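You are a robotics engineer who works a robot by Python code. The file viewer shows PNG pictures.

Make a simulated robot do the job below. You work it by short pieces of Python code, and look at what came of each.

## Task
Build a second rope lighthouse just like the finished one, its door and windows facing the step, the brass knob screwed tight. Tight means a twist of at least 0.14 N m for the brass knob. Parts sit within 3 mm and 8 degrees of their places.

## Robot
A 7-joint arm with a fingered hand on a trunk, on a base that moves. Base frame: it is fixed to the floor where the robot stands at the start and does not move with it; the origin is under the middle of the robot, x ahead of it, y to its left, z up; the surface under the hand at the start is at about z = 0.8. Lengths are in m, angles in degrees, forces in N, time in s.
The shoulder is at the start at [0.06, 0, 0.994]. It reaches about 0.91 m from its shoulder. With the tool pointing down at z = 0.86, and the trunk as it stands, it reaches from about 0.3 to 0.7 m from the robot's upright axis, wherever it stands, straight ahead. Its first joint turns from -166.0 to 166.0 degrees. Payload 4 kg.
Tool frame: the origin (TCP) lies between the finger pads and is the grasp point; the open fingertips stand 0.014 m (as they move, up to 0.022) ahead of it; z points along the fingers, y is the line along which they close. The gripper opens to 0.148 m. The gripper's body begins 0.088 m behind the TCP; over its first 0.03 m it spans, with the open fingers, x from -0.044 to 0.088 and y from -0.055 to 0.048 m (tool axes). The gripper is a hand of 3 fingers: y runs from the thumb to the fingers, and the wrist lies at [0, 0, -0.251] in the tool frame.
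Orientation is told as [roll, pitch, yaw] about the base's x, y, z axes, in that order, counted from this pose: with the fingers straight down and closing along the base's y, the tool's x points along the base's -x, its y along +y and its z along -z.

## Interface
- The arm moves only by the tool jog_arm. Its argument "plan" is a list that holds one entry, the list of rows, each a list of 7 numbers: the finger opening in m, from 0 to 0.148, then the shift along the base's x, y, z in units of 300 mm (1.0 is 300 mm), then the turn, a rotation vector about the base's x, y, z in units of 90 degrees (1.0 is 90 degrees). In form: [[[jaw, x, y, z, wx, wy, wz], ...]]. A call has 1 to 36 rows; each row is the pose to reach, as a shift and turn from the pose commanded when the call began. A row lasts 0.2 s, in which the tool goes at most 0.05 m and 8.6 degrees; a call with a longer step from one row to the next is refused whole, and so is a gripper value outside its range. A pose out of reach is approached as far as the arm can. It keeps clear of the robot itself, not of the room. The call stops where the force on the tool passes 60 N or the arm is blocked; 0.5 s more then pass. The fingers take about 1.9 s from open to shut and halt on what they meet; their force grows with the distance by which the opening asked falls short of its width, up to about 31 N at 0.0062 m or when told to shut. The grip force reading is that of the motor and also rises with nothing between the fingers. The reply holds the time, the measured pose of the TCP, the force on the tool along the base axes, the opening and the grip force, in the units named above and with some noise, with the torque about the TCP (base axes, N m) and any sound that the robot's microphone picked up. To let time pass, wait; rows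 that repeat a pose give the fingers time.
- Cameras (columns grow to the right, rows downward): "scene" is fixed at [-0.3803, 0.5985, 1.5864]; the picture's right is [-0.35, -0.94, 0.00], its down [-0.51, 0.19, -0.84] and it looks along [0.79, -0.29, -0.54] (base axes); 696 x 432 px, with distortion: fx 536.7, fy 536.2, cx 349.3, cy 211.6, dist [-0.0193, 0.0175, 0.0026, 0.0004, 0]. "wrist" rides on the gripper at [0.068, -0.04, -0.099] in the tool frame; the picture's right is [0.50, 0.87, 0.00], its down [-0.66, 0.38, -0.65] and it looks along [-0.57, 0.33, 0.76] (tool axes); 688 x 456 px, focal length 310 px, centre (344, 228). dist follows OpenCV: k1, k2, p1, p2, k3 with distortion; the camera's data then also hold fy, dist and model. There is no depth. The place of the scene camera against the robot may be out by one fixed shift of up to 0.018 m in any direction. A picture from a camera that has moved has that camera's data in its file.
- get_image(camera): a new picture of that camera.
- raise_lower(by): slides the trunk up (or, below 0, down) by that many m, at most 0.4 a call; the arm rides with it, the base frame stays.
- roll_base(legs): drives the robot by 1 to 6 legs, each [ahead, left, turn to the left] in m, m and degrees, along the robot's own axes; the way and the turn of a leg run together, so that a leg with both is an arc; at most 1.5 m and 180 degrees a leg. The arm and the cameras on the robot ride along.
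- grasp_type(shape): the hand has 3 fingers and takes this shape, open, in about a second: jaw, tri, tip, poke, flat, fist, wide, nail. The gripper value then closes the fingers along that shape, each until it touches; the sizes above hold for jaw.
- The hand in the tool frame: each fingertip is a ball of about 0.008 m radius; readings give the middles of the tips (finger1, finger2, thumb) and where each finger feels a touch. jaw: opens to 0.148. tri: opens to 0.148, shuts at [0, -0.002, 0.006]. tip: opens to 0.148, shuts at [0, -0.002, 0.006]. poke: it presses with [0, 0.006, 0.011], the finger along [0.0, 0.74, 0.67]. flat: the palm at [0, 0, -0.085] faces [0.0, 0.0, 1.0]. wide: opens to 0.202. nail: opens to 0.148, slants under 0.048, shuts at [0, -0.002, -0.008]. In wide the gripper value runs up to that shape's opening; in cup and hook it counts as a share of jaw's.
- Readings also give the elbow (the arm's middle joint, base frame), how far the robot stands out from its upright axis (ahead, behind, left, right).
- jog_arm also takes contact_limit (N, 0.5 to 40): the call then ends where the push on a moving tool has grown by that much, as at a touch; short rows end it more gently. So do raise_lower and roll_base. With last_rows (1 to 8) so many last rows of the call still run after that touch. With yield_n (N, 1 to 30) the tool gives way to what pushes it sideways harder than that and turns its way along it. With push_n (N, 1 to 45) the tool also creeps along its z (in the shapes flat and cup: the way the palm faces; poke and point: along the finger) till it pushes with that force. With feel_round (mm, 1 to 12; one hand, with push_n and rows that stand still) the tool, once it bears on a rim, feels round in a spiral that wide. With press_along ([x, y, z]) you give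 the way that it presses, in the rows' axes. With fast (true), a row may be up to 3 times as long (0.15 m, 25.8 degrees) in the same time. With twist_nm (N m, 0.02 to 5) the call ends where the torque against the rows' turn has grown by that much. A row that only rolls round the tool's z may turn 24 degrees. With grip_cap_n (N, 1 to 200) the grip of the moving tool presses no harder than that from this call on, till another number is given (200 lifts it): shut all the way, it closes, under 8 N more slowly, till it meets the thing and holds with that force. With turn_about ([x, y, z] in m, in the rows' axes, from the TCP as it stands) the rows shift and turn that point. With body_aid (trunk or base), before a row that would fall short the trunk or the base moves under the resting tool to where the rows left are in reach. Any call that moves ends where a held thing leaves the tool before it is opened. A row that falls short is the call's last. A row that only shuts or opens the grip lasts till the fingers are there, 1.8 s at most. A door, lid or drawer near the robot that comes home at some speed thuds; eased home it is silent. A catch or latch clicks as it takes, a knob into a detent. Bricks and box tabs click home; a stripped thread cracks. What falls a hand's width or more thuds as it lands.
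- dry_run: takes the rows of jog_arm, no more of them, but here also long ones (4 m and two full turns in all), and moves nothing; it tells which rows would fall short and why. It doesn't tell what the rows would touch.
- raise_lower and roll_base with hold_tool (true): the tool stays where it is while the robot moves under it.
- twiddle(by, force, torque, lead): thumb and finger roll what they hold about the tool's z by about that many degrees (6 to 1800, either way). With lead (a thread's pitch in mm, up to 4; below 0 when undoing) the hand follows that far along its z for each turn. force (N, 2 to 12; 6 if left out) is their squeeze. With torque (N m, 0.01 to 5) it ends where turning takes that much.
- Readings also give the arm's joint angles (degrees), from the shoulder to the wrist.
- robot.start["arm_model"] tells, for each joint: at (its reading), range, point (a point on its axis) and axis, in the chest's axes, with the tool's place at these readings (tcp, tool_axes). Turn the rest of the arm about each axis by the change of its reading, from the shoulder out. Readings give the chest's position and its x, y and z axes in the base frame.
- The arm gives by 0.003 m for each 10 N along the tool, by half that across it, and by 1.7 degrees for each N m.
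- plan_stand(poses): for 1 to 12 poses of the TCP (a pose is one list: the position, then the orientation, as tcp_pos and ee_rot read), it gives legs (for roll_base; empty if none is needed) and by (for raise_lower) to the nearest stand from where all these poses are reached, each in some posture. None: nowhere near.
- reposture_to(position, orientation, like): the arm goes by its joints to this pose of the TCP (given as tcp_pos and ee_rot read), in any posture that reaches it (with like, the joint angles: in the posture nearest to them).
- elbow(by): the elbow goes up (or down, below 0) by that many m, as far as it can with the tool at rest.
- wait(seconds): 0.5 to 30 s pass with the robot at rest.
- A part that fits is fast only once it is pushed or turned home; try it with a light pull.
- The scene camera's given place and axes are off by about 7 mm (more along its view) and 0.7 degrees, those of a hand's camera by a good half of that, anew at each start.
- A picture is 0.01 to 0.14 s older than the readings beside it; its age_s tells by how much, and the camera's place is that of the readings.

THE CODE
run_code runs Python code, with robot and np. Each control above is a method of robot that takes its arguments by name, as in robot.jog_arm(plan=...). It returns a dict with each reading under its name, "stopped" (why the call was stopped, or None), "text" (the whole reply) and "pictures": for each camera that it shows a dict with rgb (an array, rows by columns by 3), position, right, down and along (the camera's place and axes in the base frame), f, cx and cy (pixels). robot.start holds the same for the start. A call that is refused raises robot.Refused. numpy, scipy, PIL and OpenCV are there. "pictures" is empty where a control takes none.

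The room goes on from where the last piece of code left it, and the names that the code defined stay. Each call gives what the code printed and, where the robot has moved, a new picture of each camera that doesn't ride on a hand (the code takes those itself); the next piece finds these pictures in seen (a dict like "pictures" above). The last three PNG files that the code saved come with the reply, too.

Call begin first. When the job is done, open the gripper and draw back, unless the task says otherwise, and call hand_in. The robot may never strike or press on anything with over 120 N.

Request:
begin()

```text
The code runs in /workdir/runs/start0.
clock: 0.0
tcp_pos: [0.3275, -0.1272, 1.1014]
ee_rot: [0.0, 0.1, 0.0]
contact_force: [0.0, 0.0, -0.3]
wrist_torque: [0.02, 0.01, -0.01]
opening: 0.1479
grasp_force: 0.1
shape: jaw
fingertips: [[0.071, 0.0406, 0.0058], [-0.0714, 0.0402, 0.0056], [0.0001, -0.0819, 0.0054]]
joint angles: [1.8, -11.7, -19.3, 103.7, -3.9, 87.4, -110.6]
elbow: [0.0265, -0.0119, 1.3336]
trunk travel left (down, up): [-0.429, 0.161]
robot x, y, heading: [0.0003, 0.0023, 0.0]
stands out: [0.411, 0.285, 0.331, 0.261]
chest position: [0.0002, 0.0007, 0.9924]
chest axes: [[1.0, 0.0, 0.0], [0.0, 1.0, 0.0], [0.0, 0.0, 1.0]]
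at 0 s; pictures: scene
```

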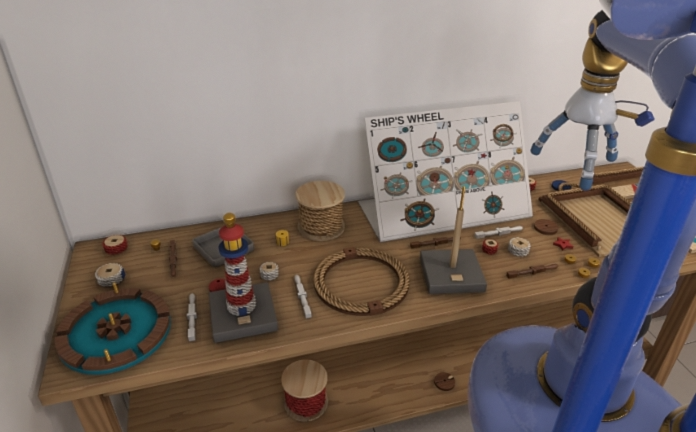

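```python
from PIL import Image
import cv2, json
print(robot.start.keys())
for k,v in robot.start.items():
    if k not in('pictures','text'): print(k, v)
s=robot.get_image(camera='scene'); print(s.keys()); 
p=s['pictures']['scene'] if 'pictures' in s else s
print({k:v for k,v in p.items() if k!='rgb'})
Image.fromarray(p['rgb']).resize((696*2,432*2),Image.LANCZOS).save('scene.png')
w=robot.get_image(camera='wrist')['pictures']['wrist']
print({k:v for k,v in w.items() if k!='rgb'})
Image.fromarray(w['rgb']).resize((688*2,456*2),Image.LANCZOS).save('wrist.png')
```

```text
dict_keys(['stopped', 'text', 'clock', 'tcp_pos', 'ee_rot', 'contact_force', 'wrist_torque', 'opening', 'grasp_force', 'shape', 'fingertips', 'joint angles', 'elbow', 'trunk travel left (down, up)', 'robot x, y, heading', 'stands out', 'chest position', 'chest axes', 'pictures', 'arm_model'])
stopped None
clock 0.0
tcp_pos [0.3275, -0.1272, 1.1014]
ee_rot [0.0, 0.1, 0.0]
contact_force [0.0, 0.0, -0.3]
wrist_torque [0.02, 0.01, -0.01]
opening 0.1479
grasp_force 0.1
shape jaw
fingertips [[0.071, 0.0406, 0.0058], [-0.0714, 0.0402, 0.0056], [0.0001, -0.0819, 0.0054]]
joint angles [1.8, -11.7, -19.3, 103.7, -3.9, 87.4, -110.6]
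elbow [0.0265, -0.0119, 1.3336]
trunk travel left (down, up) [-0.429, 0.161]
robot x, y, heading [0.0003, 0.0023, 0.0]
stands out [0.411, 0.285, 0.331, 0.261]
chest position [0.0002, 0.0007, 0.9924]
chest axes [[1.0, 0.0, 0.0], [0.0, 1.0, 0.0], [0.0, 0.0, 1.0]]
arm_model {'at': [1.84, -11.72, -19.33, 103.67, -3.86, 87.41, -110.61], 'range': [[-164.0, 164.0], [-84.0, 118.0], [-147.0, 147.0], [2.0, 147.0], [-164.0, 164.0], [-115.0, 115.0], [-172.0, 172.0]], 'point': [[0.06, 0.0, -0.1617], [0.06, 0.0, 0.0002], [0.0395, 0.0006, 0.0991], [0.025, -0.011, 0.3368], [0.1225, -0.0503, 0.3685], [0.3281, -0.1277, 0.3585], [0.3281, -0.1277, 0.2885]], 'axis': [[0.0, 0.0, -1.0], [0.0321, 0.9995, 0.0], [-0.203, 0.0065, 0.9792], [0.3542, 0.9328, 0.0672], [0.935, -0.3518, -0.0452], [0.3521, 0.936, 0.0], [-0.0001, 0.0001, -1.0]], 'slides': [False, False, False, False, False, False, False], 'tcp': [0.3281, -0.1276, 0.1079], 'tool_axes': [[-1.0, 0.0002, 0.0001], [0.0002, 1.0, 0.0001], [-0.0001, 0.0001, -1.0]]}
dict_keys(['stopped', 'text', 'taken', 'pictures'])
{'position': array([-0.3803,  0.5985,  1.5864]), 'right': array([-0.3467, -0.938 ,  0.    ]), 'down': array([-0.51  ,  0.1885, -0.8392]), 'along': array([ 0.7872, -0.291 , -0.5438]), 'f': 536.7, 'cx': 349.3, 'cy': 211.6, 'fy': 536.2, 'dist': array([-0.0193,  0.0175,  0.0026,  0.0004,  0.    ]), 'model': 'radial', 'age_s': 0.063}
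{'position': array([ 0.2596, -0.1678,  1.2015]), 'right': array([-4.996e-01,  8.663e-01,  8.000e-04]), 'down': array([0.6563, 0.3778, 0.6532]), 'along': array([ 0.5655,  0.3268, -0.7572]), 'f': 310.0, 'cx': 344.0, 'cy': 228.0, 'age_s': 0.041}
at 0 s; pictures: scene.png, wrist.png
```

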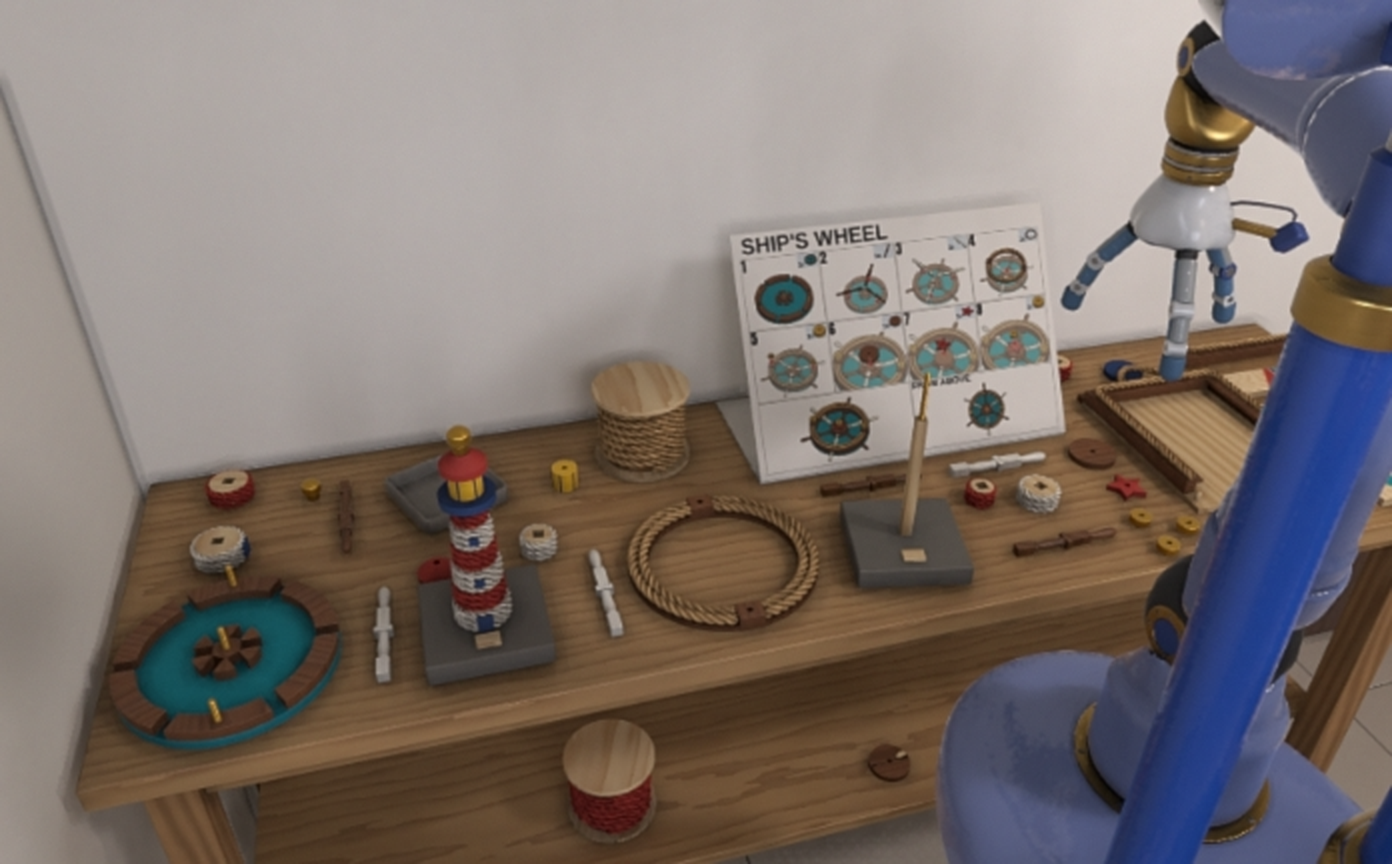

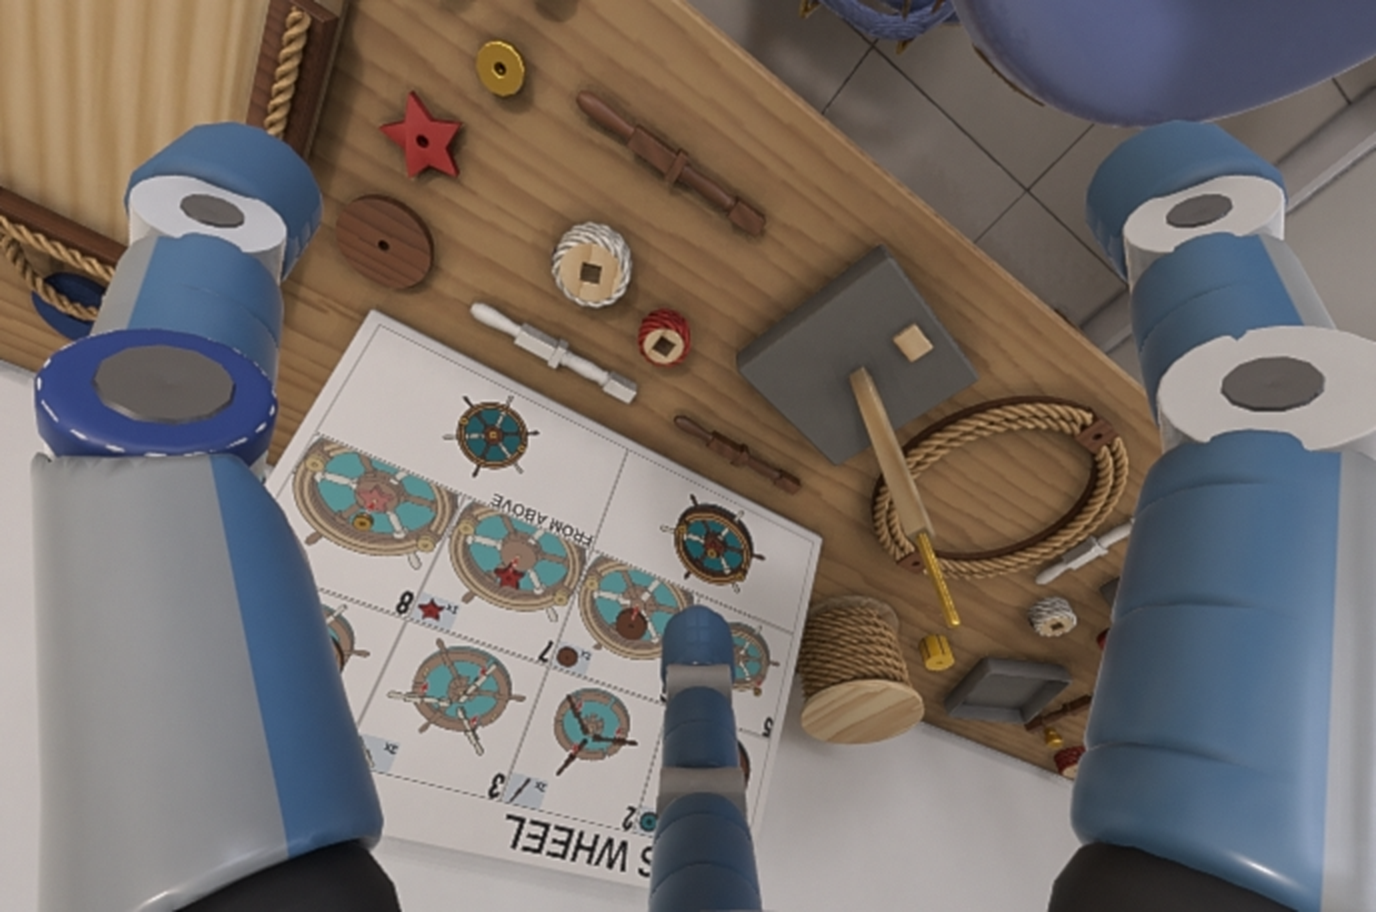

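```python
from scipy.spatial.transform import Rotation as Rot
import pickle, os
R0=np.diag([-1.,1.,-1.])
def RofE(e): return Rot.from_euler('xyz',e,degrees=True).as_matrix()@R0
def EofR(R): return Rot.from_matrix(R@R0.T).as_euler('xyz',degrees=True)
def ray(p,u,v):
    if 'dist' in p and p.get('dist') is not None:
        K=np.array([[p['f'],0,p['cx']],[0,p.get('fy',p['f']),p['cy']],[0,0,1]])
        x,y=cv2.undistortPoints(np.array([[[u,v]]],float),K,np.array(p['dist']))[0,0]
    else:
        x=(u-p['cx'])/p['f']; y=(v-p['cy'])/p['f']
    d=np.array(p['along'])+x*np.array(p['right'])+y*np.array(p['down'])
    return np.array(p['position']),d/np.linalg.norm(d)
def onz(p,u,v,z):
    o,d=ray(p,u,v); return o+d*(z-o[2])/d[2]
def proj(p,X):
    X=np.atleast_2d(X)-np.array(p['position'])
    c=np.stack([X@p['right'],X@p['down'],X@p['along']],1)
    if 'dist' in p and p.get('dist') is not None:
        K=np.array([[p['f'],0,p['cx']],[0,p.get('fy',p['f']),p['cy']],[0,0,1]])
        return cv2.projectPoints(c,np.zeros(3),np.zeros(3),K,np.array(p['dist']))[0][:,0]
    return np.stack([p['cx']+p['f']*c[:,0]/c[:,2],p['cy']+p['f']*c[:,1]/c[:,2]],1)
def tri(obs):
    A=np.zeros((3,3));b=np.zeros(3)
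    for p,u,v in obs:
        o,d=ray(p,u,v);M=np.eye(3)-np.outer(d,d);A+=M;b+=M@o
    X=np.linalg.solve(A,b)
    return X,[np.round(proj(p,X)[0]-[u,v],1) for p,u,v in obs]
def crop(p,box,name,s=4):
    im=Image.fromarray(p['rgb'] if isinstance(p,dict) else p).crop(box)
    im.resize((im.width*s,im.height*s),Image.BICUBIC).save(name)
S0=p; W0=w
for n,(u,v,z) in dict(redL=(230,483,.82),whiteDoor=(218,543,.82),knob=(311,488,.81),whiteS=(538,535,.82),lantern=(565,467,.825),roof=(435,570,.81),redS=(980,486,.82),whiteM=(1039,486,.82),redBack=(1062,362,.82),blue=(1122,370,.805),rodbase=(907,533,.82),model=(484,615,.82),tableFL=(80,795,.8),tableBL=(150,485,.8),tableF=(1000,612,.8),tableBR=(1260,325,.8)).items():
    print(n,onz(S0,u/2,v/2,z).round(3))
crop(S0,(190,200,310,350),'a.png',7)
crop(S0,(500,140,696,300),'b.png',6)
```

```text
redL [0.802 0.768 0.82 ]
whiteDoor [0.685 0.781 0.82 ]
knob [0.772 0.677 0.81 ]
whiteS [0.574 0.439 0.82 ]
lantern [0.686 0.379 0.825]
roof [0.566 0.558 0.81 ]
redS [ 0.481 -0.082  0.82 ]
whiteM [ 0.457 -0.149  0.82 ]
redBack [ 0.701 -0.36   0.82 ]
blue [ 0.672 -0.447  0.805]
rodbase [0.432 0.046 0.82 ]
model [0.465 0.522 0.82 ]
tableFL [0.384 0.897 0.8  ]
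tableBL [0.864 0.866 0.8  ]
tableF [0.302 0.005 0.8  ]
tableBR [ 0.721 -0.753  0.8  ]
at 0 s; pictures: a.png, b.png
```

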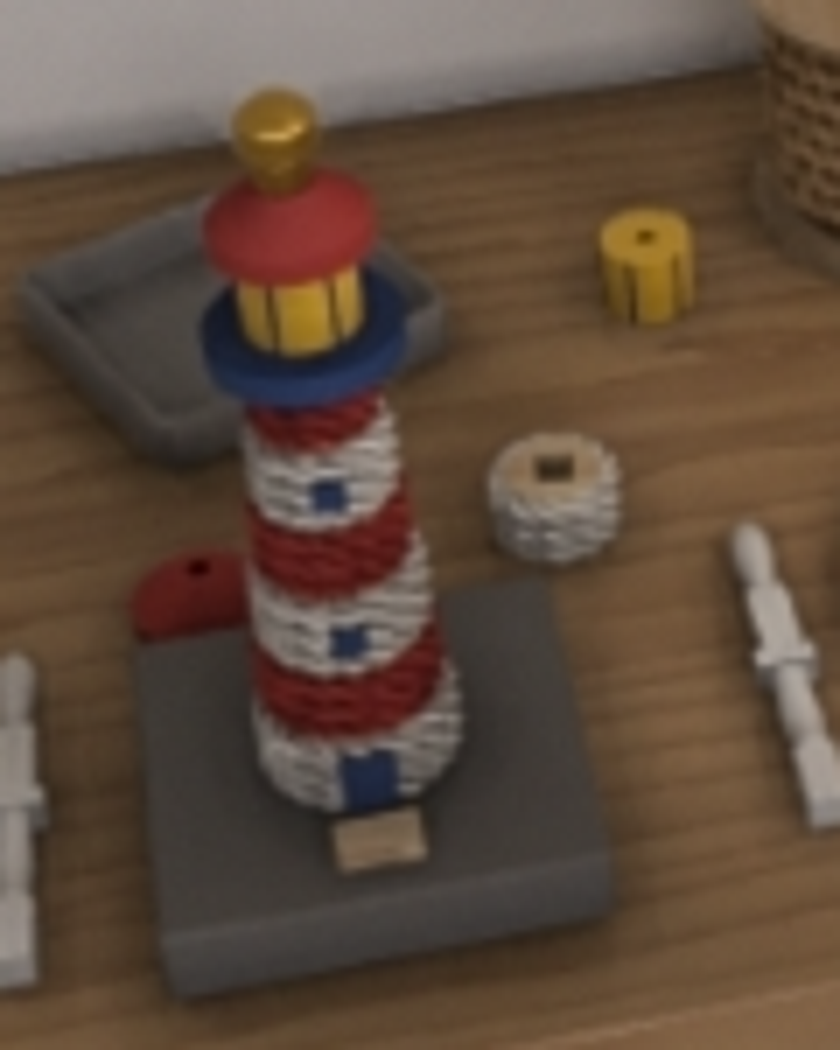

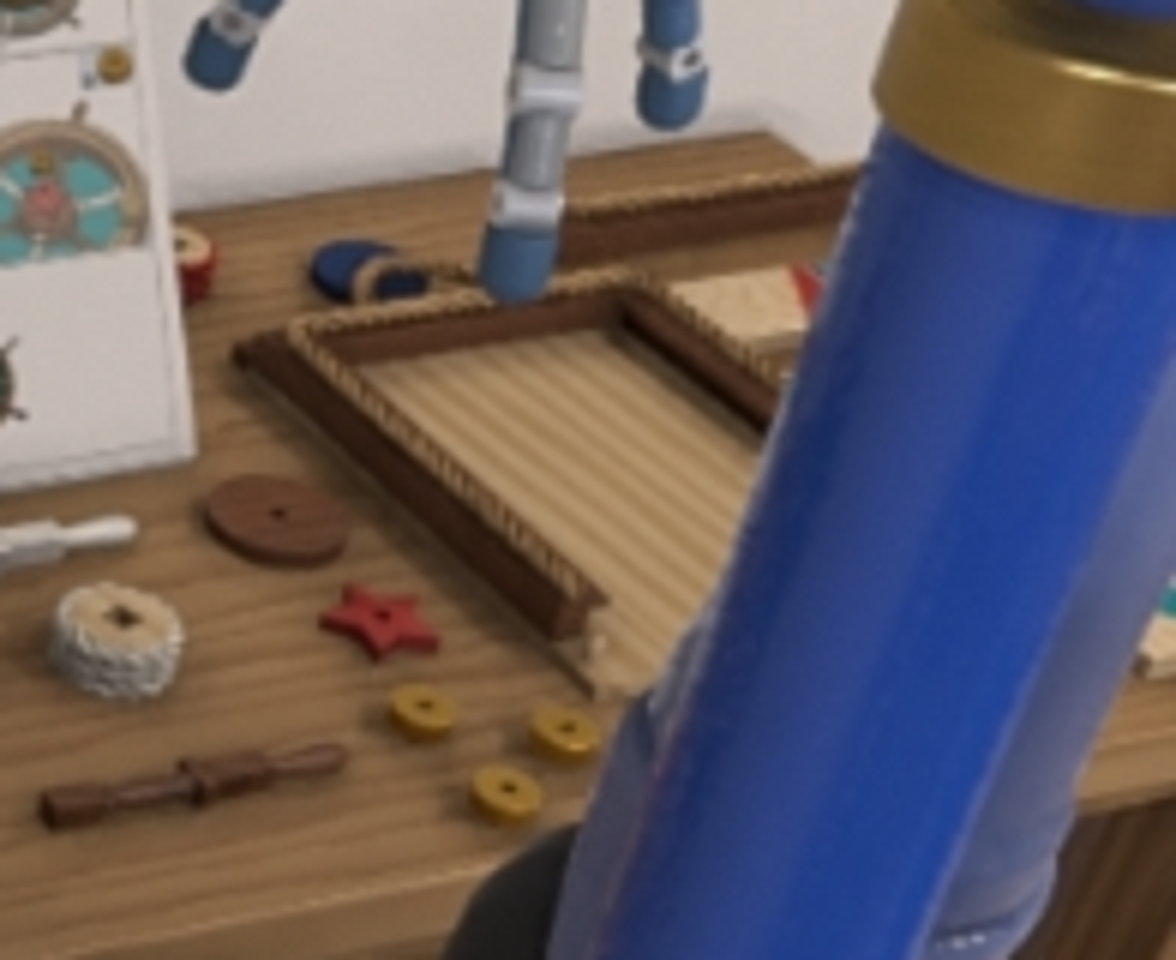

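```python
for n,(a,b) in dict(rodtop=((926,374),(953,624)),posttop=((921,419),(921,533)),postfoot=((907,533),(858,374)),step=((913,555),(912,342)),whiteM=((1039,486),(591,272)),redS=((980,486),(664,346)),star=((1126,486),(422,141)),disc=((1092,452),(383,245)),cardBL=((762,482),(822,540)),cardBR=((1066,431),(374,310)),baseFL=((858,572),(977,375)),baseFR=((972,567),(884,246)),baseBR=((946,497),(738,354)),baseBL=((842,502),(836,462))).items():
    X,r=tri([(S0,a[0]/2,a[1]/2),(W0,b[0]/2,b[1]/2)]);print(n,X.round(4),r)
last=robot.start
def st(r=None):
    r=r or last
    print('t',r['clock'],'pos',r['tcp_pos'],'rot',r['ee_rot'],'F',r['contact_force'],'T',r['wrist_torque'],'open',r['opening'],'gf',r['grasp_force'],'stop',r['stopped'])
JAW=0.148
def cur(): return np.array(last['tcp_pos']),RofE(last['ee_rot'])
def rows_to(pos=None,R=None,jaw=None,step=0.04,astep=7.5,n=None):
    p0,Rc=cur()
    pos=p0 if pos is None else np.array(pos,float); R=Rc if R is None else R
    d=pos-p0; rv=Rot.from_matrix(R@Rc.T).as_rotvec(degrees=True)
    if n is None: n=int(max(1,np.ceil(np.linalg.norm(d)/step),np.ceil(np.linalg.norm(rv)/astep)))
    j=JAW if jaw is None else jaw
    return [[j]+list(d*(i/n)/0.3)+list(rv*(i/n)/90) for i in range(1,n+1)]
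def jog(rows,**kw):
    global last,JAW
    rows=[[float(x) for x in r] for r in rows]
    last=robot.jog_arm(plan=[rows],**kw); JAW=rows[-1][0]
    return last
def go(pos=None,R=None,jaw=None,step=0.04,astep=7.5,quiet=False,**kw):
    rows=rows_to(pos,R,jaw,step,astep)
    while len(rows)>36:
        jog(rows[:36],**kw)
        if last['stopped']: st(); return last
        rows=rows_to(pos,R,jaw,step,astep)
    jog(rows,**kw)
    if not quiet or last['stopped']: st()
    return last
def dry(pos,R):
    r=robot.dry_run(plan=[[[float(x) for x in r] for r in rows_to(pos,R,n=8)]]); print(r['text']); return r
def Ry(yaw): return RofE([0,0,yaw])
PICS={}
def snap(name,s=2,cam='wrist',save=True):
    w=robot.get_image(camera=cam)['pictures'][cam]; w=dict(w); w['state']={k:v for k,v in last.items() if k not in('pictures','text','arm_model')}
    PICS[name]=w
    if save:
        im=Image.fromarray(w['rgb']); im.resize((im.width*s,im.height*s),Image.BICUBIC).save(name+'.png')
    return w
dry([0.40,-0.10,1.10],Ry(-30)); dry([0.5,-0.40,1.05],Ry(-30))
```

```text
rodtop [0.4126 0.0603 1.039 ] [array([0.6, 1.6]), array([-0.4,  3.8])]
posttop [0.411  0.0595 0.9855] [array([0.9, 1.7]), array([-0.4,  3.8])]
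postfoot [0.4111 0.0576 0.8359] [array([1. , 1.2]), array([-0.2,  2.4])]
step [0.3729 0.0715 0.8379] [array([1.3, 1.4]), array([-0.3,  3. ])]
whiteM [ 0.4369 -0.1353  0.8338] [array([1.3, 1.1]), array([0.2, 3.2])]
redS [ 0.4617 -0.0701  0.8326] [array([1.2, 1.3]), array([-0.1,  3. ])]
star [ 0.4187 -0.2495  0.819 ] [array([1.1, 0.6]), array([0.7, 2.6])]
disc [ 0.4916 -0.2554  0.8198] [array([1. , 0.7]), array([0.4, 2.4])]
cardBL [0.5786 0.1605 0.8165] [array([0.6, 1.3]), array([-0.2,  1.9])]
cardBR [ 0.539  -0.2503  0.8228] [array([0.9, 0.9]), array([0.2, 2.4])]
baseFL [0.3731 0.136  0.8314] [array([1.7, 2. ]), array([-0.4,  3.9])]
baseFR [0.3363 0.0162 0.8313] [array([2.9, 2.4]), array([-0.4,  6.5])]
baseBR [ 0.4471 -0.0196  0.834 ] [array([3. , 3.3]), array([-0.3,  7.3])]
baseBL [0.4867 0.099  0.834 ] [array([1.2, 1.9]), array([-0.3,  3.1])]
every row is in reach
fingertips at the last pose, as now bent (base frame): [[0.36, -0.029, 1.094], [0.483, -0.1, 1.094], [0.36, -0.171, 1.094]]
would fall short: row 8 (row 8: the arm is stretched; short by 0.007 m and 1.0 degrees; the last pose is in reach with the trunk moved by 0.15 m; with body_aid the robot looks for a place from which the rows are in reach)
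fingertips at the last pose, as now bent (base frame): [[0.46, -0.329, 1.044], [0.583, -0.4, 1.044], [0.46, -0.471, 1.044]]
at 0 s; pictures: scene
```

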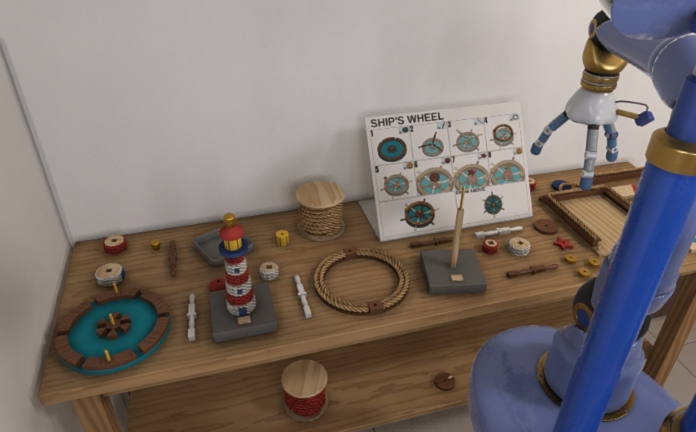

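```python
for (u,v,y) in [(731,235,0.152),(1042,203,-0.26)]:
    o,d=ray(S0,u/2,v/2); print(o+d*(y-o[1])/d[1])
go([0.40,-0.20,1.08],Ry(-30)); snap('s1')
go([0.45,-0.38,1.05],Ry(-30)); snap('s2')
print(last['joint angles'],last['trunk travel left (down, up)'])
```

```text
[0.71717686 0.152      1.08448457]
[ 0.6826994  -0.26        1.08211047]
t 1.6 pos [0.4016, -0.2015, 1.0811] rot [-0.1, 0.0, -30.0] F [0.4, 0.6, 0.8] T [-0.02, 0.01, 0.0] open 0.1479 gf 0.0 stop None
t 3.1 pos [0.4489, -0.3792, 1.0479] rot [0.0, 0.1, -29.7] F [0.3, 0.1, -0.3] T [0.02, 0.0, 0.0] open 0.1479 gf 0.1 stop None
[31.5, 36.7, -26.4, 52.7, 15.4, 93.6, -112.5] [-0.429, 0.161]
at 3 s; pictures: scene, s1.png, s2.png
```

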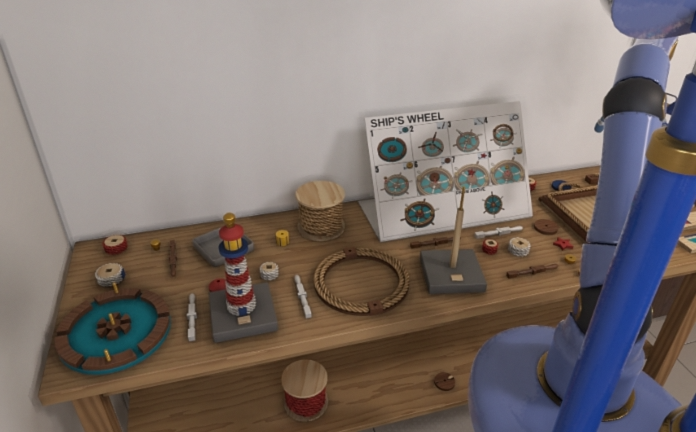

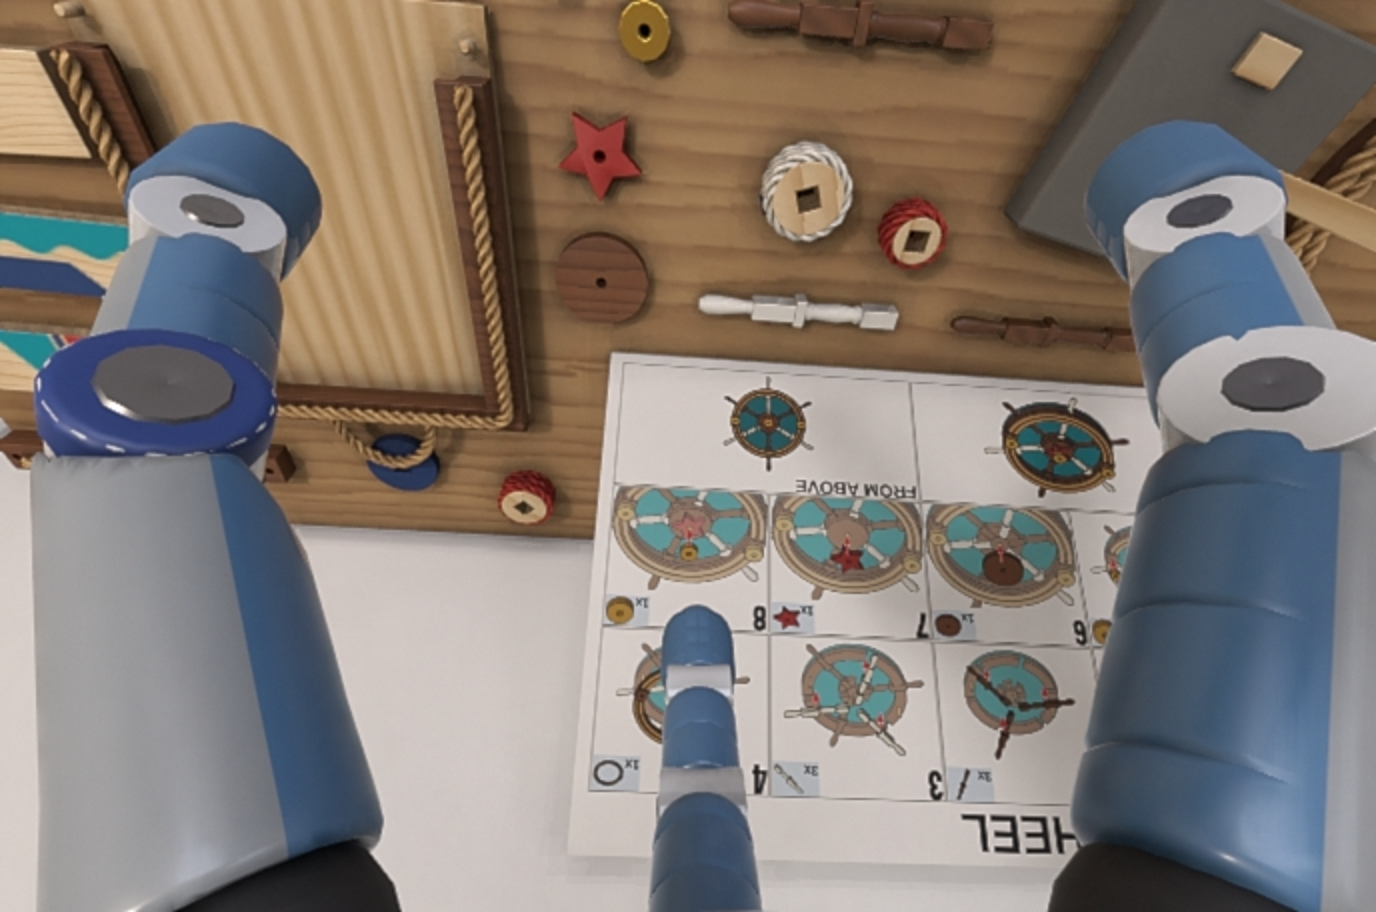

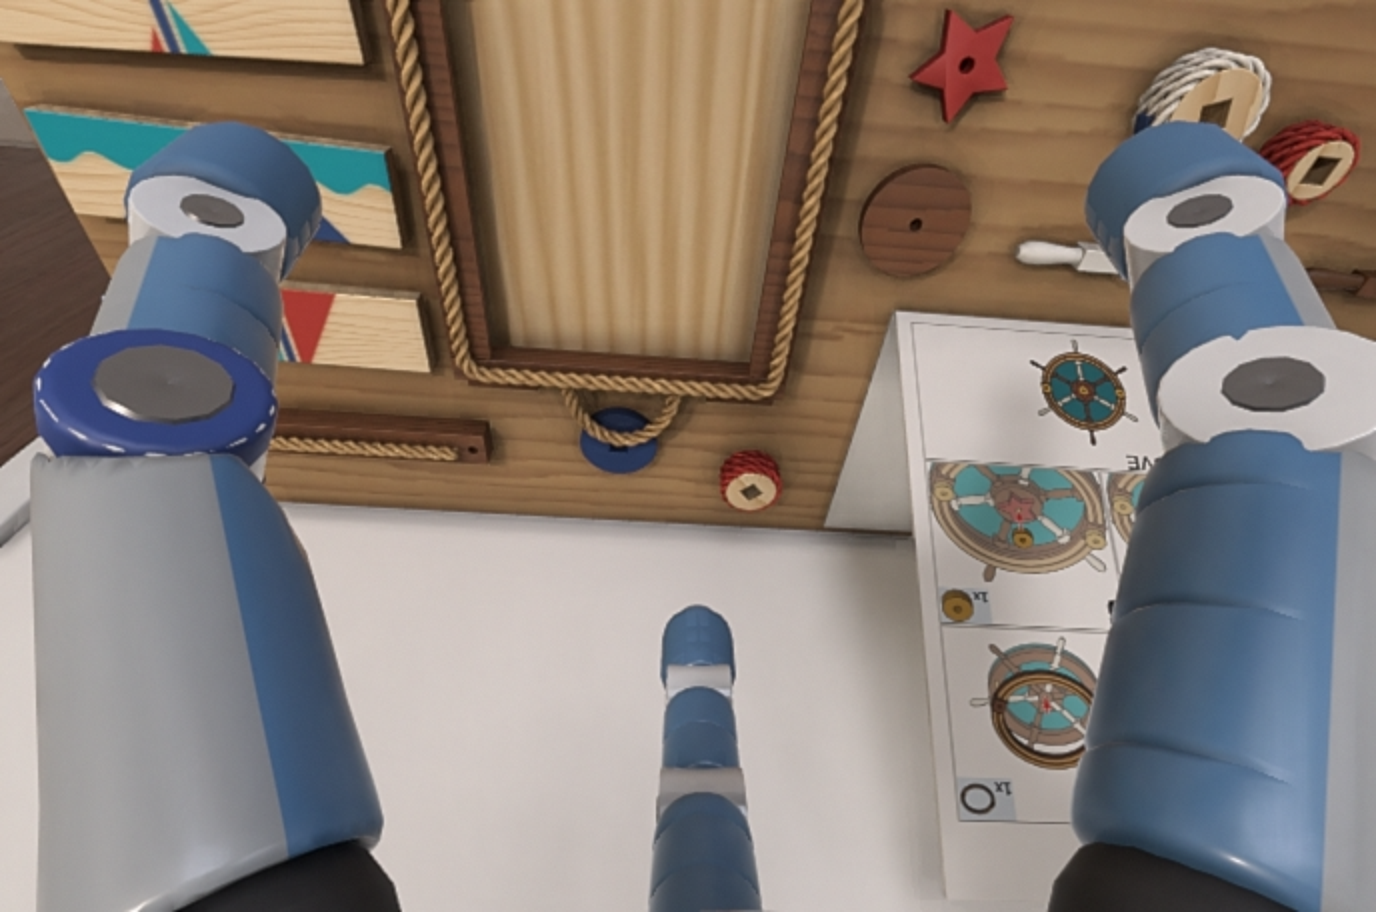

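```python
def mosaic(names,out,cols=2,s=1):
    ims=[PICS[n]['rgb'] for n in names]
    while len(ims)%cols: ims.append(np.zeros_like(ims[0]))
    M=np.vstack([np.hstack(ims[i:i+cols]) for i in range(0,len(ims),cols)])
    im=Image.fromarray(M); im.resize((int(im.width*s),int(im.height*s)),Image.BICUBIC).save(out)
def settle(t=0.5):
    global last
    last=robot.wait(seconds=t); return last
C=np.array([0.42,-0.25,0.815])
def viewpose(C,R,dist):
    # TCP such that C lies on the camera axis at dist
    cam=np.array([0.068,-0.04,-0.099]); al=np.array([-0.567,0.327,0.756])
    return C-R@(cam+al*dist)
names=[]
go([0.40,-0.28,1.02],Ry(-30))
for i,(e,dist) in enumerate([([0,0,-30],0.26),([0,0,15],0.26),([0,20,-30],0.30),([0,0,-90],0.26),([0,0,-150],0.24),([0,0,-200],0.24)]):
    R=RofE(e) if e[1]==0 else Rot.from_euler('y',20,degrees=True).as_matrix()@Ry(-30)
    P=viewpose(C,R,dist); print(P.round(3))
    go(P,R); settle(); snap('c%d'%i,save=False); names.append('c%d'%i); print(last['joint angles'])
mosaic(names,'m.png')
```

```text
t 4.2 pos [0.3996, -0.2787, 1.0217] rot [-0.1, -0.2, -30.3] F [-0.6, 0.5, -0.4] T [-0.02, 0.03, 0.03] open 0.1479 gf 0.2 stop None
[ 0.329 -0.249  0.913]
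t 5.4 pos [0.3305, -0.2496, 0.9119] rot [0.0, 0.0, -30.2] F [0.2, 0.0, 0.2] T [-0.02, -0.01, 0.04] open 0.1479 gf 0.1 stop None
[18.1, 9.0, -26.9, 117.6, 5.0, 54.4, -107.3]
[ 0.355 -0.314  0.913]
t 7.6 pos [0.3522, -0.314, 0.9122] rot [0.3, 0.2, 15.3] F [-0.1, -0.3, 0.4] T [0.03, 0.03, 0.0] open 0.1479 gf 0.2 stop None
[27.3, 19.1, -23.9, 104.1, 8.9, 58.9, -159.7]
[ 0.353 -0.249  0.975]
t 10.0 pos [0.3547, -0.2493, 0.9767] rot [-10.4, 16.9, -31.7] F [0.5, -0.1, 0.1] T [0.02, 0.02, 0.03] open 0.1479 gf 0.1 stop None
[9.2, 20.5, -30.8, 94.1, -2.3, 83.3, -99.1]
[ 0.375 -0.171  0.913]
t 12.6 pos [0.3742, -0.1722, 0.9115] rot [-0.2, 0.0, -89.9] F [-0.5, -0.7, -0.1] T [0.0, 0.01, 0.0] open 0.1479 gf 0.0 stop None
[-3.9, 8.4, -35.0, 119.2, 5.9, 54.4, -34.7]
[ 0.46  -0.183  0.897]
t 15.4 pos [0.4606, -0.1816, 0.8988] rot [0.1, 0.2, -150.4] F [0.4, -0.4, -0.1] T [-0.02, -0.05, -0.01] open 0.1479 gf 0.0 stop None
[-9.7, 25.3, -43.0, 103.8, 19.9, 58.5, 19.2]
[ 0.497 -0.237  0.897]
t 17.8 pos [0.4973, -0.2365, 0.8961] rot [-0.1, -0.3, 160.0] F [0.5, -0.1, -1.0] T [0.01, -0.05, -0.02] open 0.1479 gf 0.1 stop None
[-5.9, 39.0, -51.5, 89.3, 32.0, 67.8, 58.0]
at 18 s; pictures: scene, m.png
```

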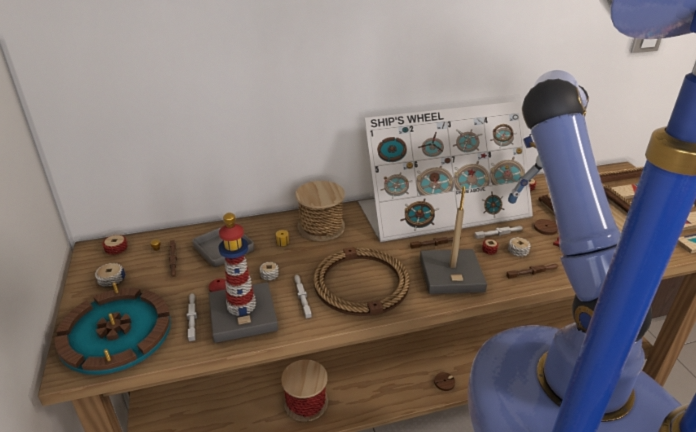

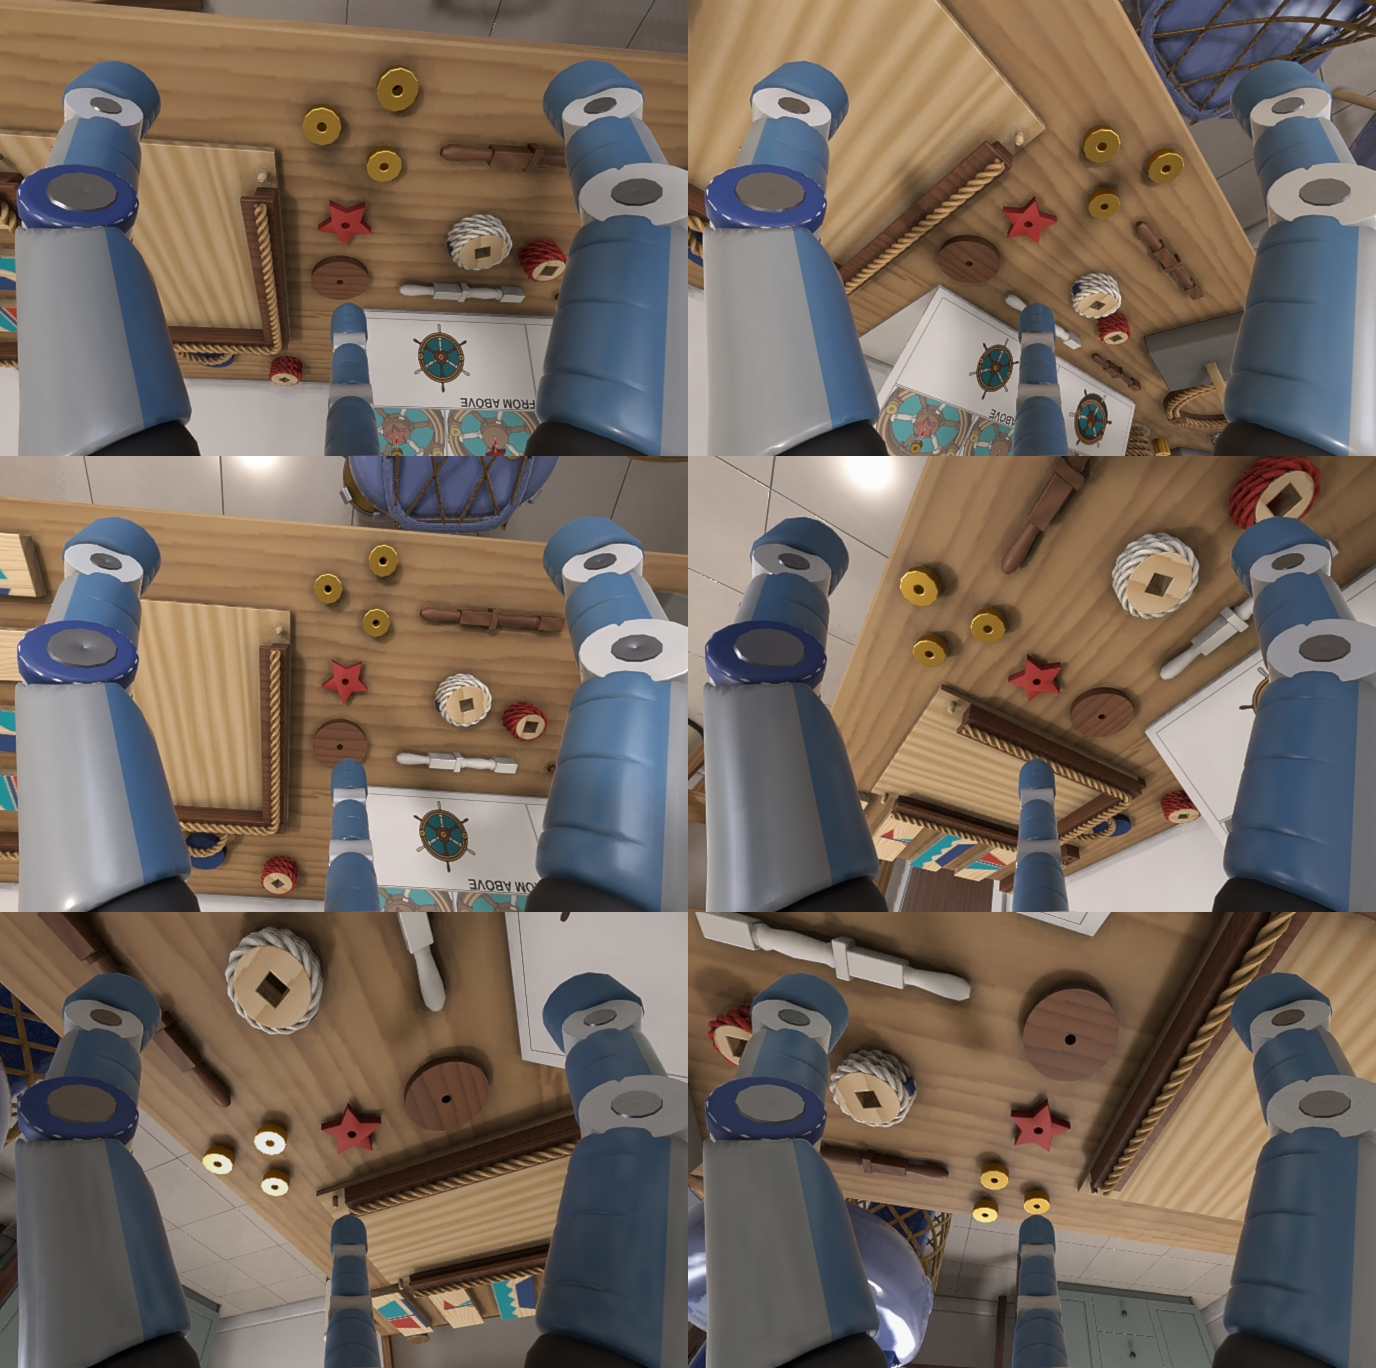

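```python
go([0.42,-0.22,1.0],Ry(-150))
from scipy.optimize import least_squares
obs={'c0':dict(A=(397,90),B=(321,127),C=(384,167),star=(346,225),disc=(339,282),wM=(484,253),rS=(545,267),rB=(286,379)),
'c1':dict(A=(1166,168),B=(1101,146),C=(1104,206),star=(1030,223),disc=(968,263),wM=(1100,304),rS=(1117,337)),
'c2':dict(A=(383,561),B=(327,589),C=(376,623),star=(345,682),disc=(339,746),wM=(467,705),rS=(530,727),rB=(278,879)),
'c3':dict(A=(918,589),B=(929,653),C=(987,628),star=(1039,682),disc=(1102,716),wM=(1158,584),rB=(1183,816)),
'c4':dict(A=(217,1164),B=(274,1186),C=(269,1142),star=(351,1134),disc=(446,1099),wM=(272,989)),
'c5':dict(A=(985,1214),B=(1037,1205),C=(994,1180),star=(1038,1130),disc=(1070,1039),wM=(870,1099))}
obs={k:{n:(u%688,v%456) for n,(u,v) in d.items()} for k,d in obs.items()}
obs['s1']={n:(u/2,v/2) for n,(u,v) in dict(C=(644,31),star=(599,156),disc=(601,283),wM=(807,199),rS=(916,241),rB=(524,508)).items()}
obs['s2']={n:(u/2,v/2) for n,(u,v) in dict(star=(966,65),disc=(915,225),rS=(1325,171),rB=(751,491)).items()}
def blob(p,u,v,r):
    g=p['rgb'].astype(float)[...,0]
    for it in range(3):
        u0,v0=int(round(u)),int(round(v)); yy,xx=np.mgrid[v0-r:v0+r+1,u0-r:u0+r+1]
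        w=g[v0-r:v0+r+1,u0-r:u0+r+1]; m=((xx-u)**2+(yy-v)**2)<=r*r
        hi=np.percentile(w[m],80); lo=w[m].min()
        wt=np.clip((hi-w)/(hi-lo)-0.25,0,0.3)*m
        u=(wt*xx).sum()/wt.sum(); v=(wt*yy).sum()/wt.sum()
    return u,v
O=[]
for k,d in obs.items():
    for n,(u,v) in d.items():
        r={'wM':20 if k in('c3','c4') else 15 if k=='c5' else 12,'rS':9 if k!='c1' else 7,'rB':6}.get(n,7 if k in('c0','c3','c4','c5') else 6)
        uu,vv=blob(PICS[k],u,v,r); O.append((k,n,uu,vv))
pn=sorted({o[1] for o in O})
def fixcam(p,x):
    Rc=np.stack([p['right'],p['down'],p['along']],1)
    R2=Rc@Rot.from_rotvec(x[3:6]).as_matrix()
    q=dict(p); q['position']=np.array(p['position'])+Rc@x[:3]; q['right'],q['down'],q['along']=R2.T
    if len(x)>6: q['f']=p['f']*(1+x[6])
    return q
X0=np.concatenate([tri([(PICS[k],u,v) for k,m,u,v in O if m==n])[0] for n in pn])
def res(x,nf):
    c=x[:nf]; X=x[nf:].reshape(-1,3); cams={k:fixcam(PICS[k],c) for k in obs}
    return np.concatenate([proj(cams[k],X[pn.index(n)])[0]-[u,v] for k,n,u,v in O])
print('before',np.sqrt(np.mean(res(np.r_[np.zeros(6),X0],6)**2)))
for nf in (7,6):
    sol=least_squares(res,np.r_[np.zeros(nf),X0],args=(nf,),loss='soft_l1',f_scale=0.5,x_scale=0.001)
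    print(nf,sol.x[:nf].round(5),np.sqrt(np.mean(sol.fun**2)))
    print(dict(zip(pn,sol.x[nf:].reshape(-1,3).round(4).tolist())))
for o,r in zip(O,sol.fun.reshape(-1,2)): print(o[0],o[1],r.round(1),end='; ')
CAL=sol.x[:6]
```

```text
t 20.1 pos [0.4208, -0.221, 1.0011] rot [0.3, 0.1, -150.0] F [0.4, 1.1, 0.4] T [-0.01, 0.0, 0.02] open 0.1479 gf 0.1 stop None
before 1.7175320516077972
7 [-0.00213 -0.00025  0.00748  0.00105  0.00072  0.00421 -0.00654] 0.5909763560067359
{'A': [0.3128, -0.2193, 0.8105], 'B': [0.3351, -0.2664, 0.8104], 'C': [0.3648, -0.2237, 0.8104], 'disc': [0.4973, -0.2575, 0.8068], 'rB': [0.6825, -0.3353, 0.8234], 'rS': [0.4654, -0.0691, 0.8215], 'star': [0.423, -0.2516, 0.8065], 'wM': [0.4413, -0.1357, 0.8216]}
6 [-0.00205 -0.00035  0.00552  0.00105  0.0004   0.00428] 0.5941227362158076
{'A': [0.3125, -0.2192, 0.8102], 'B': [0.3349, -0.2665, 0.8101], 'C': [0.3647, -0.2236, 0.8102], 'disc': [0.4974, -0.2576, 0.8065], 'rB': [0.6825, -0.3353, 0.823], 'rS': [0.4655, -0.069, 0.8213], 'star': [0.423, -0.2516, 0.8063], 'wM': [0.4415, -0.1354, 0.8213]}
c0 A [-1.1  0.1]; c0 B [-1.2 -0. ]; c0 C [-1.3  0.2]; c0 star [-1.1  0.2]; c0 disc [-0.8  0.4]; c0 wM [-1.3  0. ]; c0 rS [-0.6  0.1]; c0 rB [-0.3  0.4]; c1 A [1.1 0.6]; c1 B [1.1 0.8]; c1 C [1.2 0.2]; c1 star [1.1 0.5]; c1 disc [1.2 0.6]; c1 wM [0.9 0. ]; c1 rS [ 0.8 -0. ]; c2 A [-0.5 -0.2]; c2 B [-1.  -0.1]; c2 C [-0.7 -0. ]; c2 star [-0.7  0.1]; c2 disc [-0.6  0.2]; c2 wM [-0.5  0. ]; c2 rS [-0.2 -0. ]; c2 rB [-0.1  0.1]; c3 A [ 0.1 -0.3]; c3 B [ 0.1 -0.3]; c3 C [ 0.1 -0.1]; c3 star [ 0.1 -0.3]; c3 disc [ 0.1 -0.2]; c3 wM [-0.3 -0.2]; c3 rB [ 0.  -0.4]; c4 A [ 0.5 -1.1]; c4 B [ 0.4 -1.2]; c4 C [ 0.6 -0.7]; c4 star [ 0.4 -0.8]; c4 disc [-0.  -0.6]; c4 wM [ 1.1 -0.1]; c5 A [-0.2  0.5]; c5 B [-0.1  0.3]; c5 C [-0.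   0.5]; c5 star [0.1 0.4]; c5 disc [0.2 0.1]; c5 wM [-0.8  0.5]; s1 C [ 0.6 -0.4]; s1 star [0.4 0. ]; s1 disc [0.4 0.1]; s1 wM [0.9 0.2]; s1 rS [1.3 0.4]; s1 rB [0.3 0.3]; s2 star [-0.3 -1.2]; s2 disc [-0.5 -0.8]; s2 rS [-0.  -0.1]; s2 rB [ 0.  -0.9];
at 20 s; pictures: scene
```

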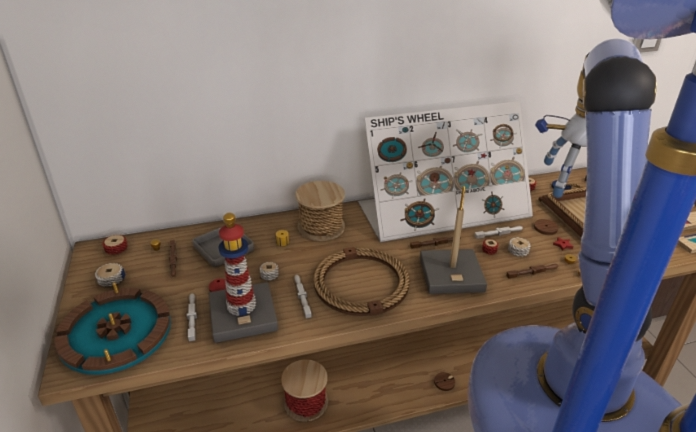

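```python
L=[]
for i in range(6):
    r=settle(); w=robot.get_image(camera='wrist')['pictures']['wrist']
    print(r['tcp_pos'],r['ee_rot'],w['position'],w['along'],r['joint angles'],r['robot x, y, heading'],r['chest position'])
print(r['text'])
for i in range(4):
    g=robot.get_image(camera='wrist'); w=g['pictures']['wrist']; print(w['position'],w['along'],g['taken'])
print(g['text'])
```

```text
[0.4208, -0.2211, 1.0011] [0.1, 0.2, -150.3] [ 0.4596 -0.1534  1.1008] [-0.3258 -0.5656 -0.7577] [-8.2, 15.9, -48.2, 96.5, 12.4, 73.0, 17.7] [0.0003, 0.0023, 0.0] [0.0002, 0.0007, 0.9927]
[0.4209, -0.221, 1.001] [0.1, 0.2, -150.3] [ 0.4596 -0.1534  1.1007] [-0.326  -0.5655 -0.7577] [-8.2, 15.9, -48.2, 96.5, 12.4, 73.0, 17.7] [0.0003, 0.0023, 0.0] [0.0002, 0.0007, 0.9927]
[0.4208, -0.221, 1.001] [0.1, 0.2, -150.3] [ 0.4596 -0.1534  1.1007] [-0.3259 -0.5654 -0.7577] [-8.2, 15.9, -48.2, 96.5, 12.4, 73.0, 17.7] [0.0003, 0.0023, 0.0] [0.0002, 0.0007, 0.9927]
[0.4208, -0.221, 1.001] [0.1, 0.2, -150.3] [ 0.4596 -0.1534  1.1007] [-0.326  -0.5654 -0.7577] [-8.2, 15.9, -48.2, 96.5, 12.4, 73.0, 17.7] [0.0003, 0.0023, 0.0] [0.0002, 0.0007, 0.9927]
[0.4209, -0.221, 1.001] [0.1, 0.2, -150.3] [ 0.4596 -0.1534  1.1007] [-0.3259 -0.5654 -0.7577] [-8.2, 15.9, -48.2, 96.5, 12.4, 73.0, 17.7] [0.0003, 0.0023, 0.0] [0.0002, 0.0007, 0.9927]
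[0.4209, -0.221, 1.001] [0.1, 0.2, -150.3] [ 0.4596 -0.1534  1.1007] [-0.3259 -0.5654 -0.7577] [-8.2, 15.9, -48.2, 96.5, 12.4, 73.0, 17.7] [0.0003, 0.0023, 0.0] [0.0002, 0.0007, 0.9927]
clock: 23.1
tcp_pos: [0.4209, -0.221, 1.001]
ee_rot: [0.1, 0.2, -150.3]
contact_force: [-0.5, 0.8, -0.3]
mean force: [0.04, -0.11, 0.14]
wrist_torque: [-0.02, 0.01, -0.05]
opening: 0.1479
grasp_force: 0.1
shape: jaw
fingertips: [[0.071, 0.0406, 0.0058], [-0.0714, 0.0402, 0.0056], [0.0001, -0.0819, 0.0054]]
joint angles: [-8.2, 15.9, -48.2, 96.5, 12.4, 73.0, 17.7]
elbow: [0.178, -0.0082, 1.3102]
trunk travel left (down, up): [-0.429, 0.161]
robot x, y, heading: [0.0003, 0.0023, 0.0]
stands out: [0.511, 0.285, 0.331, 0.303]
chest position: [0.0002, 0.0007, 0.9927]
chest axes: [[1.0, 0.0, 0.0], [0.0, 1.0, 0.0], [0.0, 0.0, 1.0]]
[ 0.4596 -0.1534  1.1007] [-0.3259 -0.5654 -0.7577] 
[ 0.4596 -0.1534  1.1007] [-0.3259 -0.5654 -0.7577] 
[ 0.4596 -0.1534  1.1007] [-0.3259 -0.5654 -0.7577] 
[ 0.4596 -0.1534  1.1007] [-0.3259 -0.5654 -0.7577] 
taken
at 23 s; pictures: scene
```

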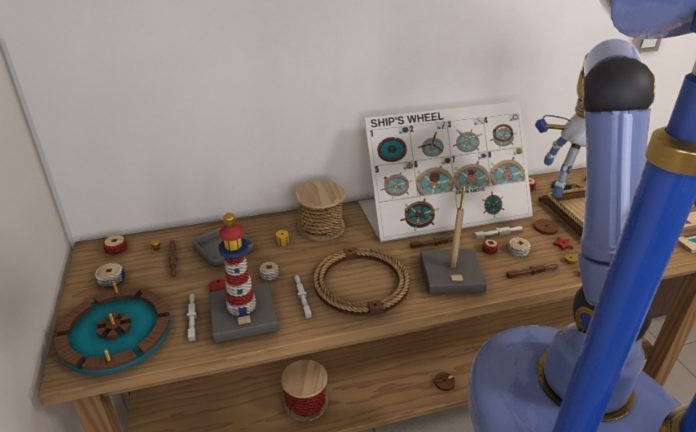

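```python
def snap(name,s=2,cam='wrist',save=True):
    w=robot.get_image(camera=cam)['pictures'][cam]; w=dict(w); w['raw']=(w['position'],w['right'],w['down'],w['along'])
    if cam=='wrist': w=fixcam(w,CAL)
    w['state']={k:v for k,v in last.items() if k not in('pictures','text','arm_model')}
    PICS[name]=w
    if save:
        im=Image.fromarray(w['rgb']); im.resize((im.width*s,im.height*s),Image.BICUBIC).save(name+'.png')
    return w
for k in list(PICS): PICS[k]=fixcam(PICS[k],CAL)
go([0.40,-0.15,1.08],Ry(-90))
go([0.385,0.06,1.07],Ry(-30)); settle(); snap('p0')
go([0.415,0.09,1.07],Ry(-120)); settle(); snap('p1')
go([0.415,0.03,1.07],Ry(55)); settle(); snap('p2'); print(last['joint angles'])
```

```text
t 25.4 pos [0.398, -0.15, 1.0791] rot [0.0, -0.2, -89.7] F [0.9, 0.6, -0.2] T [0.01, 0.03, 0.02] open 0.1479 gf 0.2 stop None
t 27.4 pos [0.3841, 0.0601, 1.0695] rot [-0.4, 0.0, -29.9] F [1.1, -0.1, -0.4] T [-0.02, 0.03, 0.01] open 0.1479 gf 0.0 stop None
t 30.8 pos [0.416, 0.0907, 1.0697] rot [0.1, -0.1, -120.2] F [-0.4, 0.1, -0.4] T [-0.01, 0.01, 0.01] open 0.1479 gf 0.1 stop None
t 36.5 pos [0.4146, 0.0295, 1.0703] rot [0.3, 0.2, 55.0] F [0.1, 0.1, -0.1] T [-0.01, -0.04, -0.03] open 0.1479 gf 0.1 stop None
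[-20.7, -0.6, -15.8, 98.7, -0.1, 82.2, -139.9]
at 37 s; pictures: scene, p0.png, p1.png, p2.png
```

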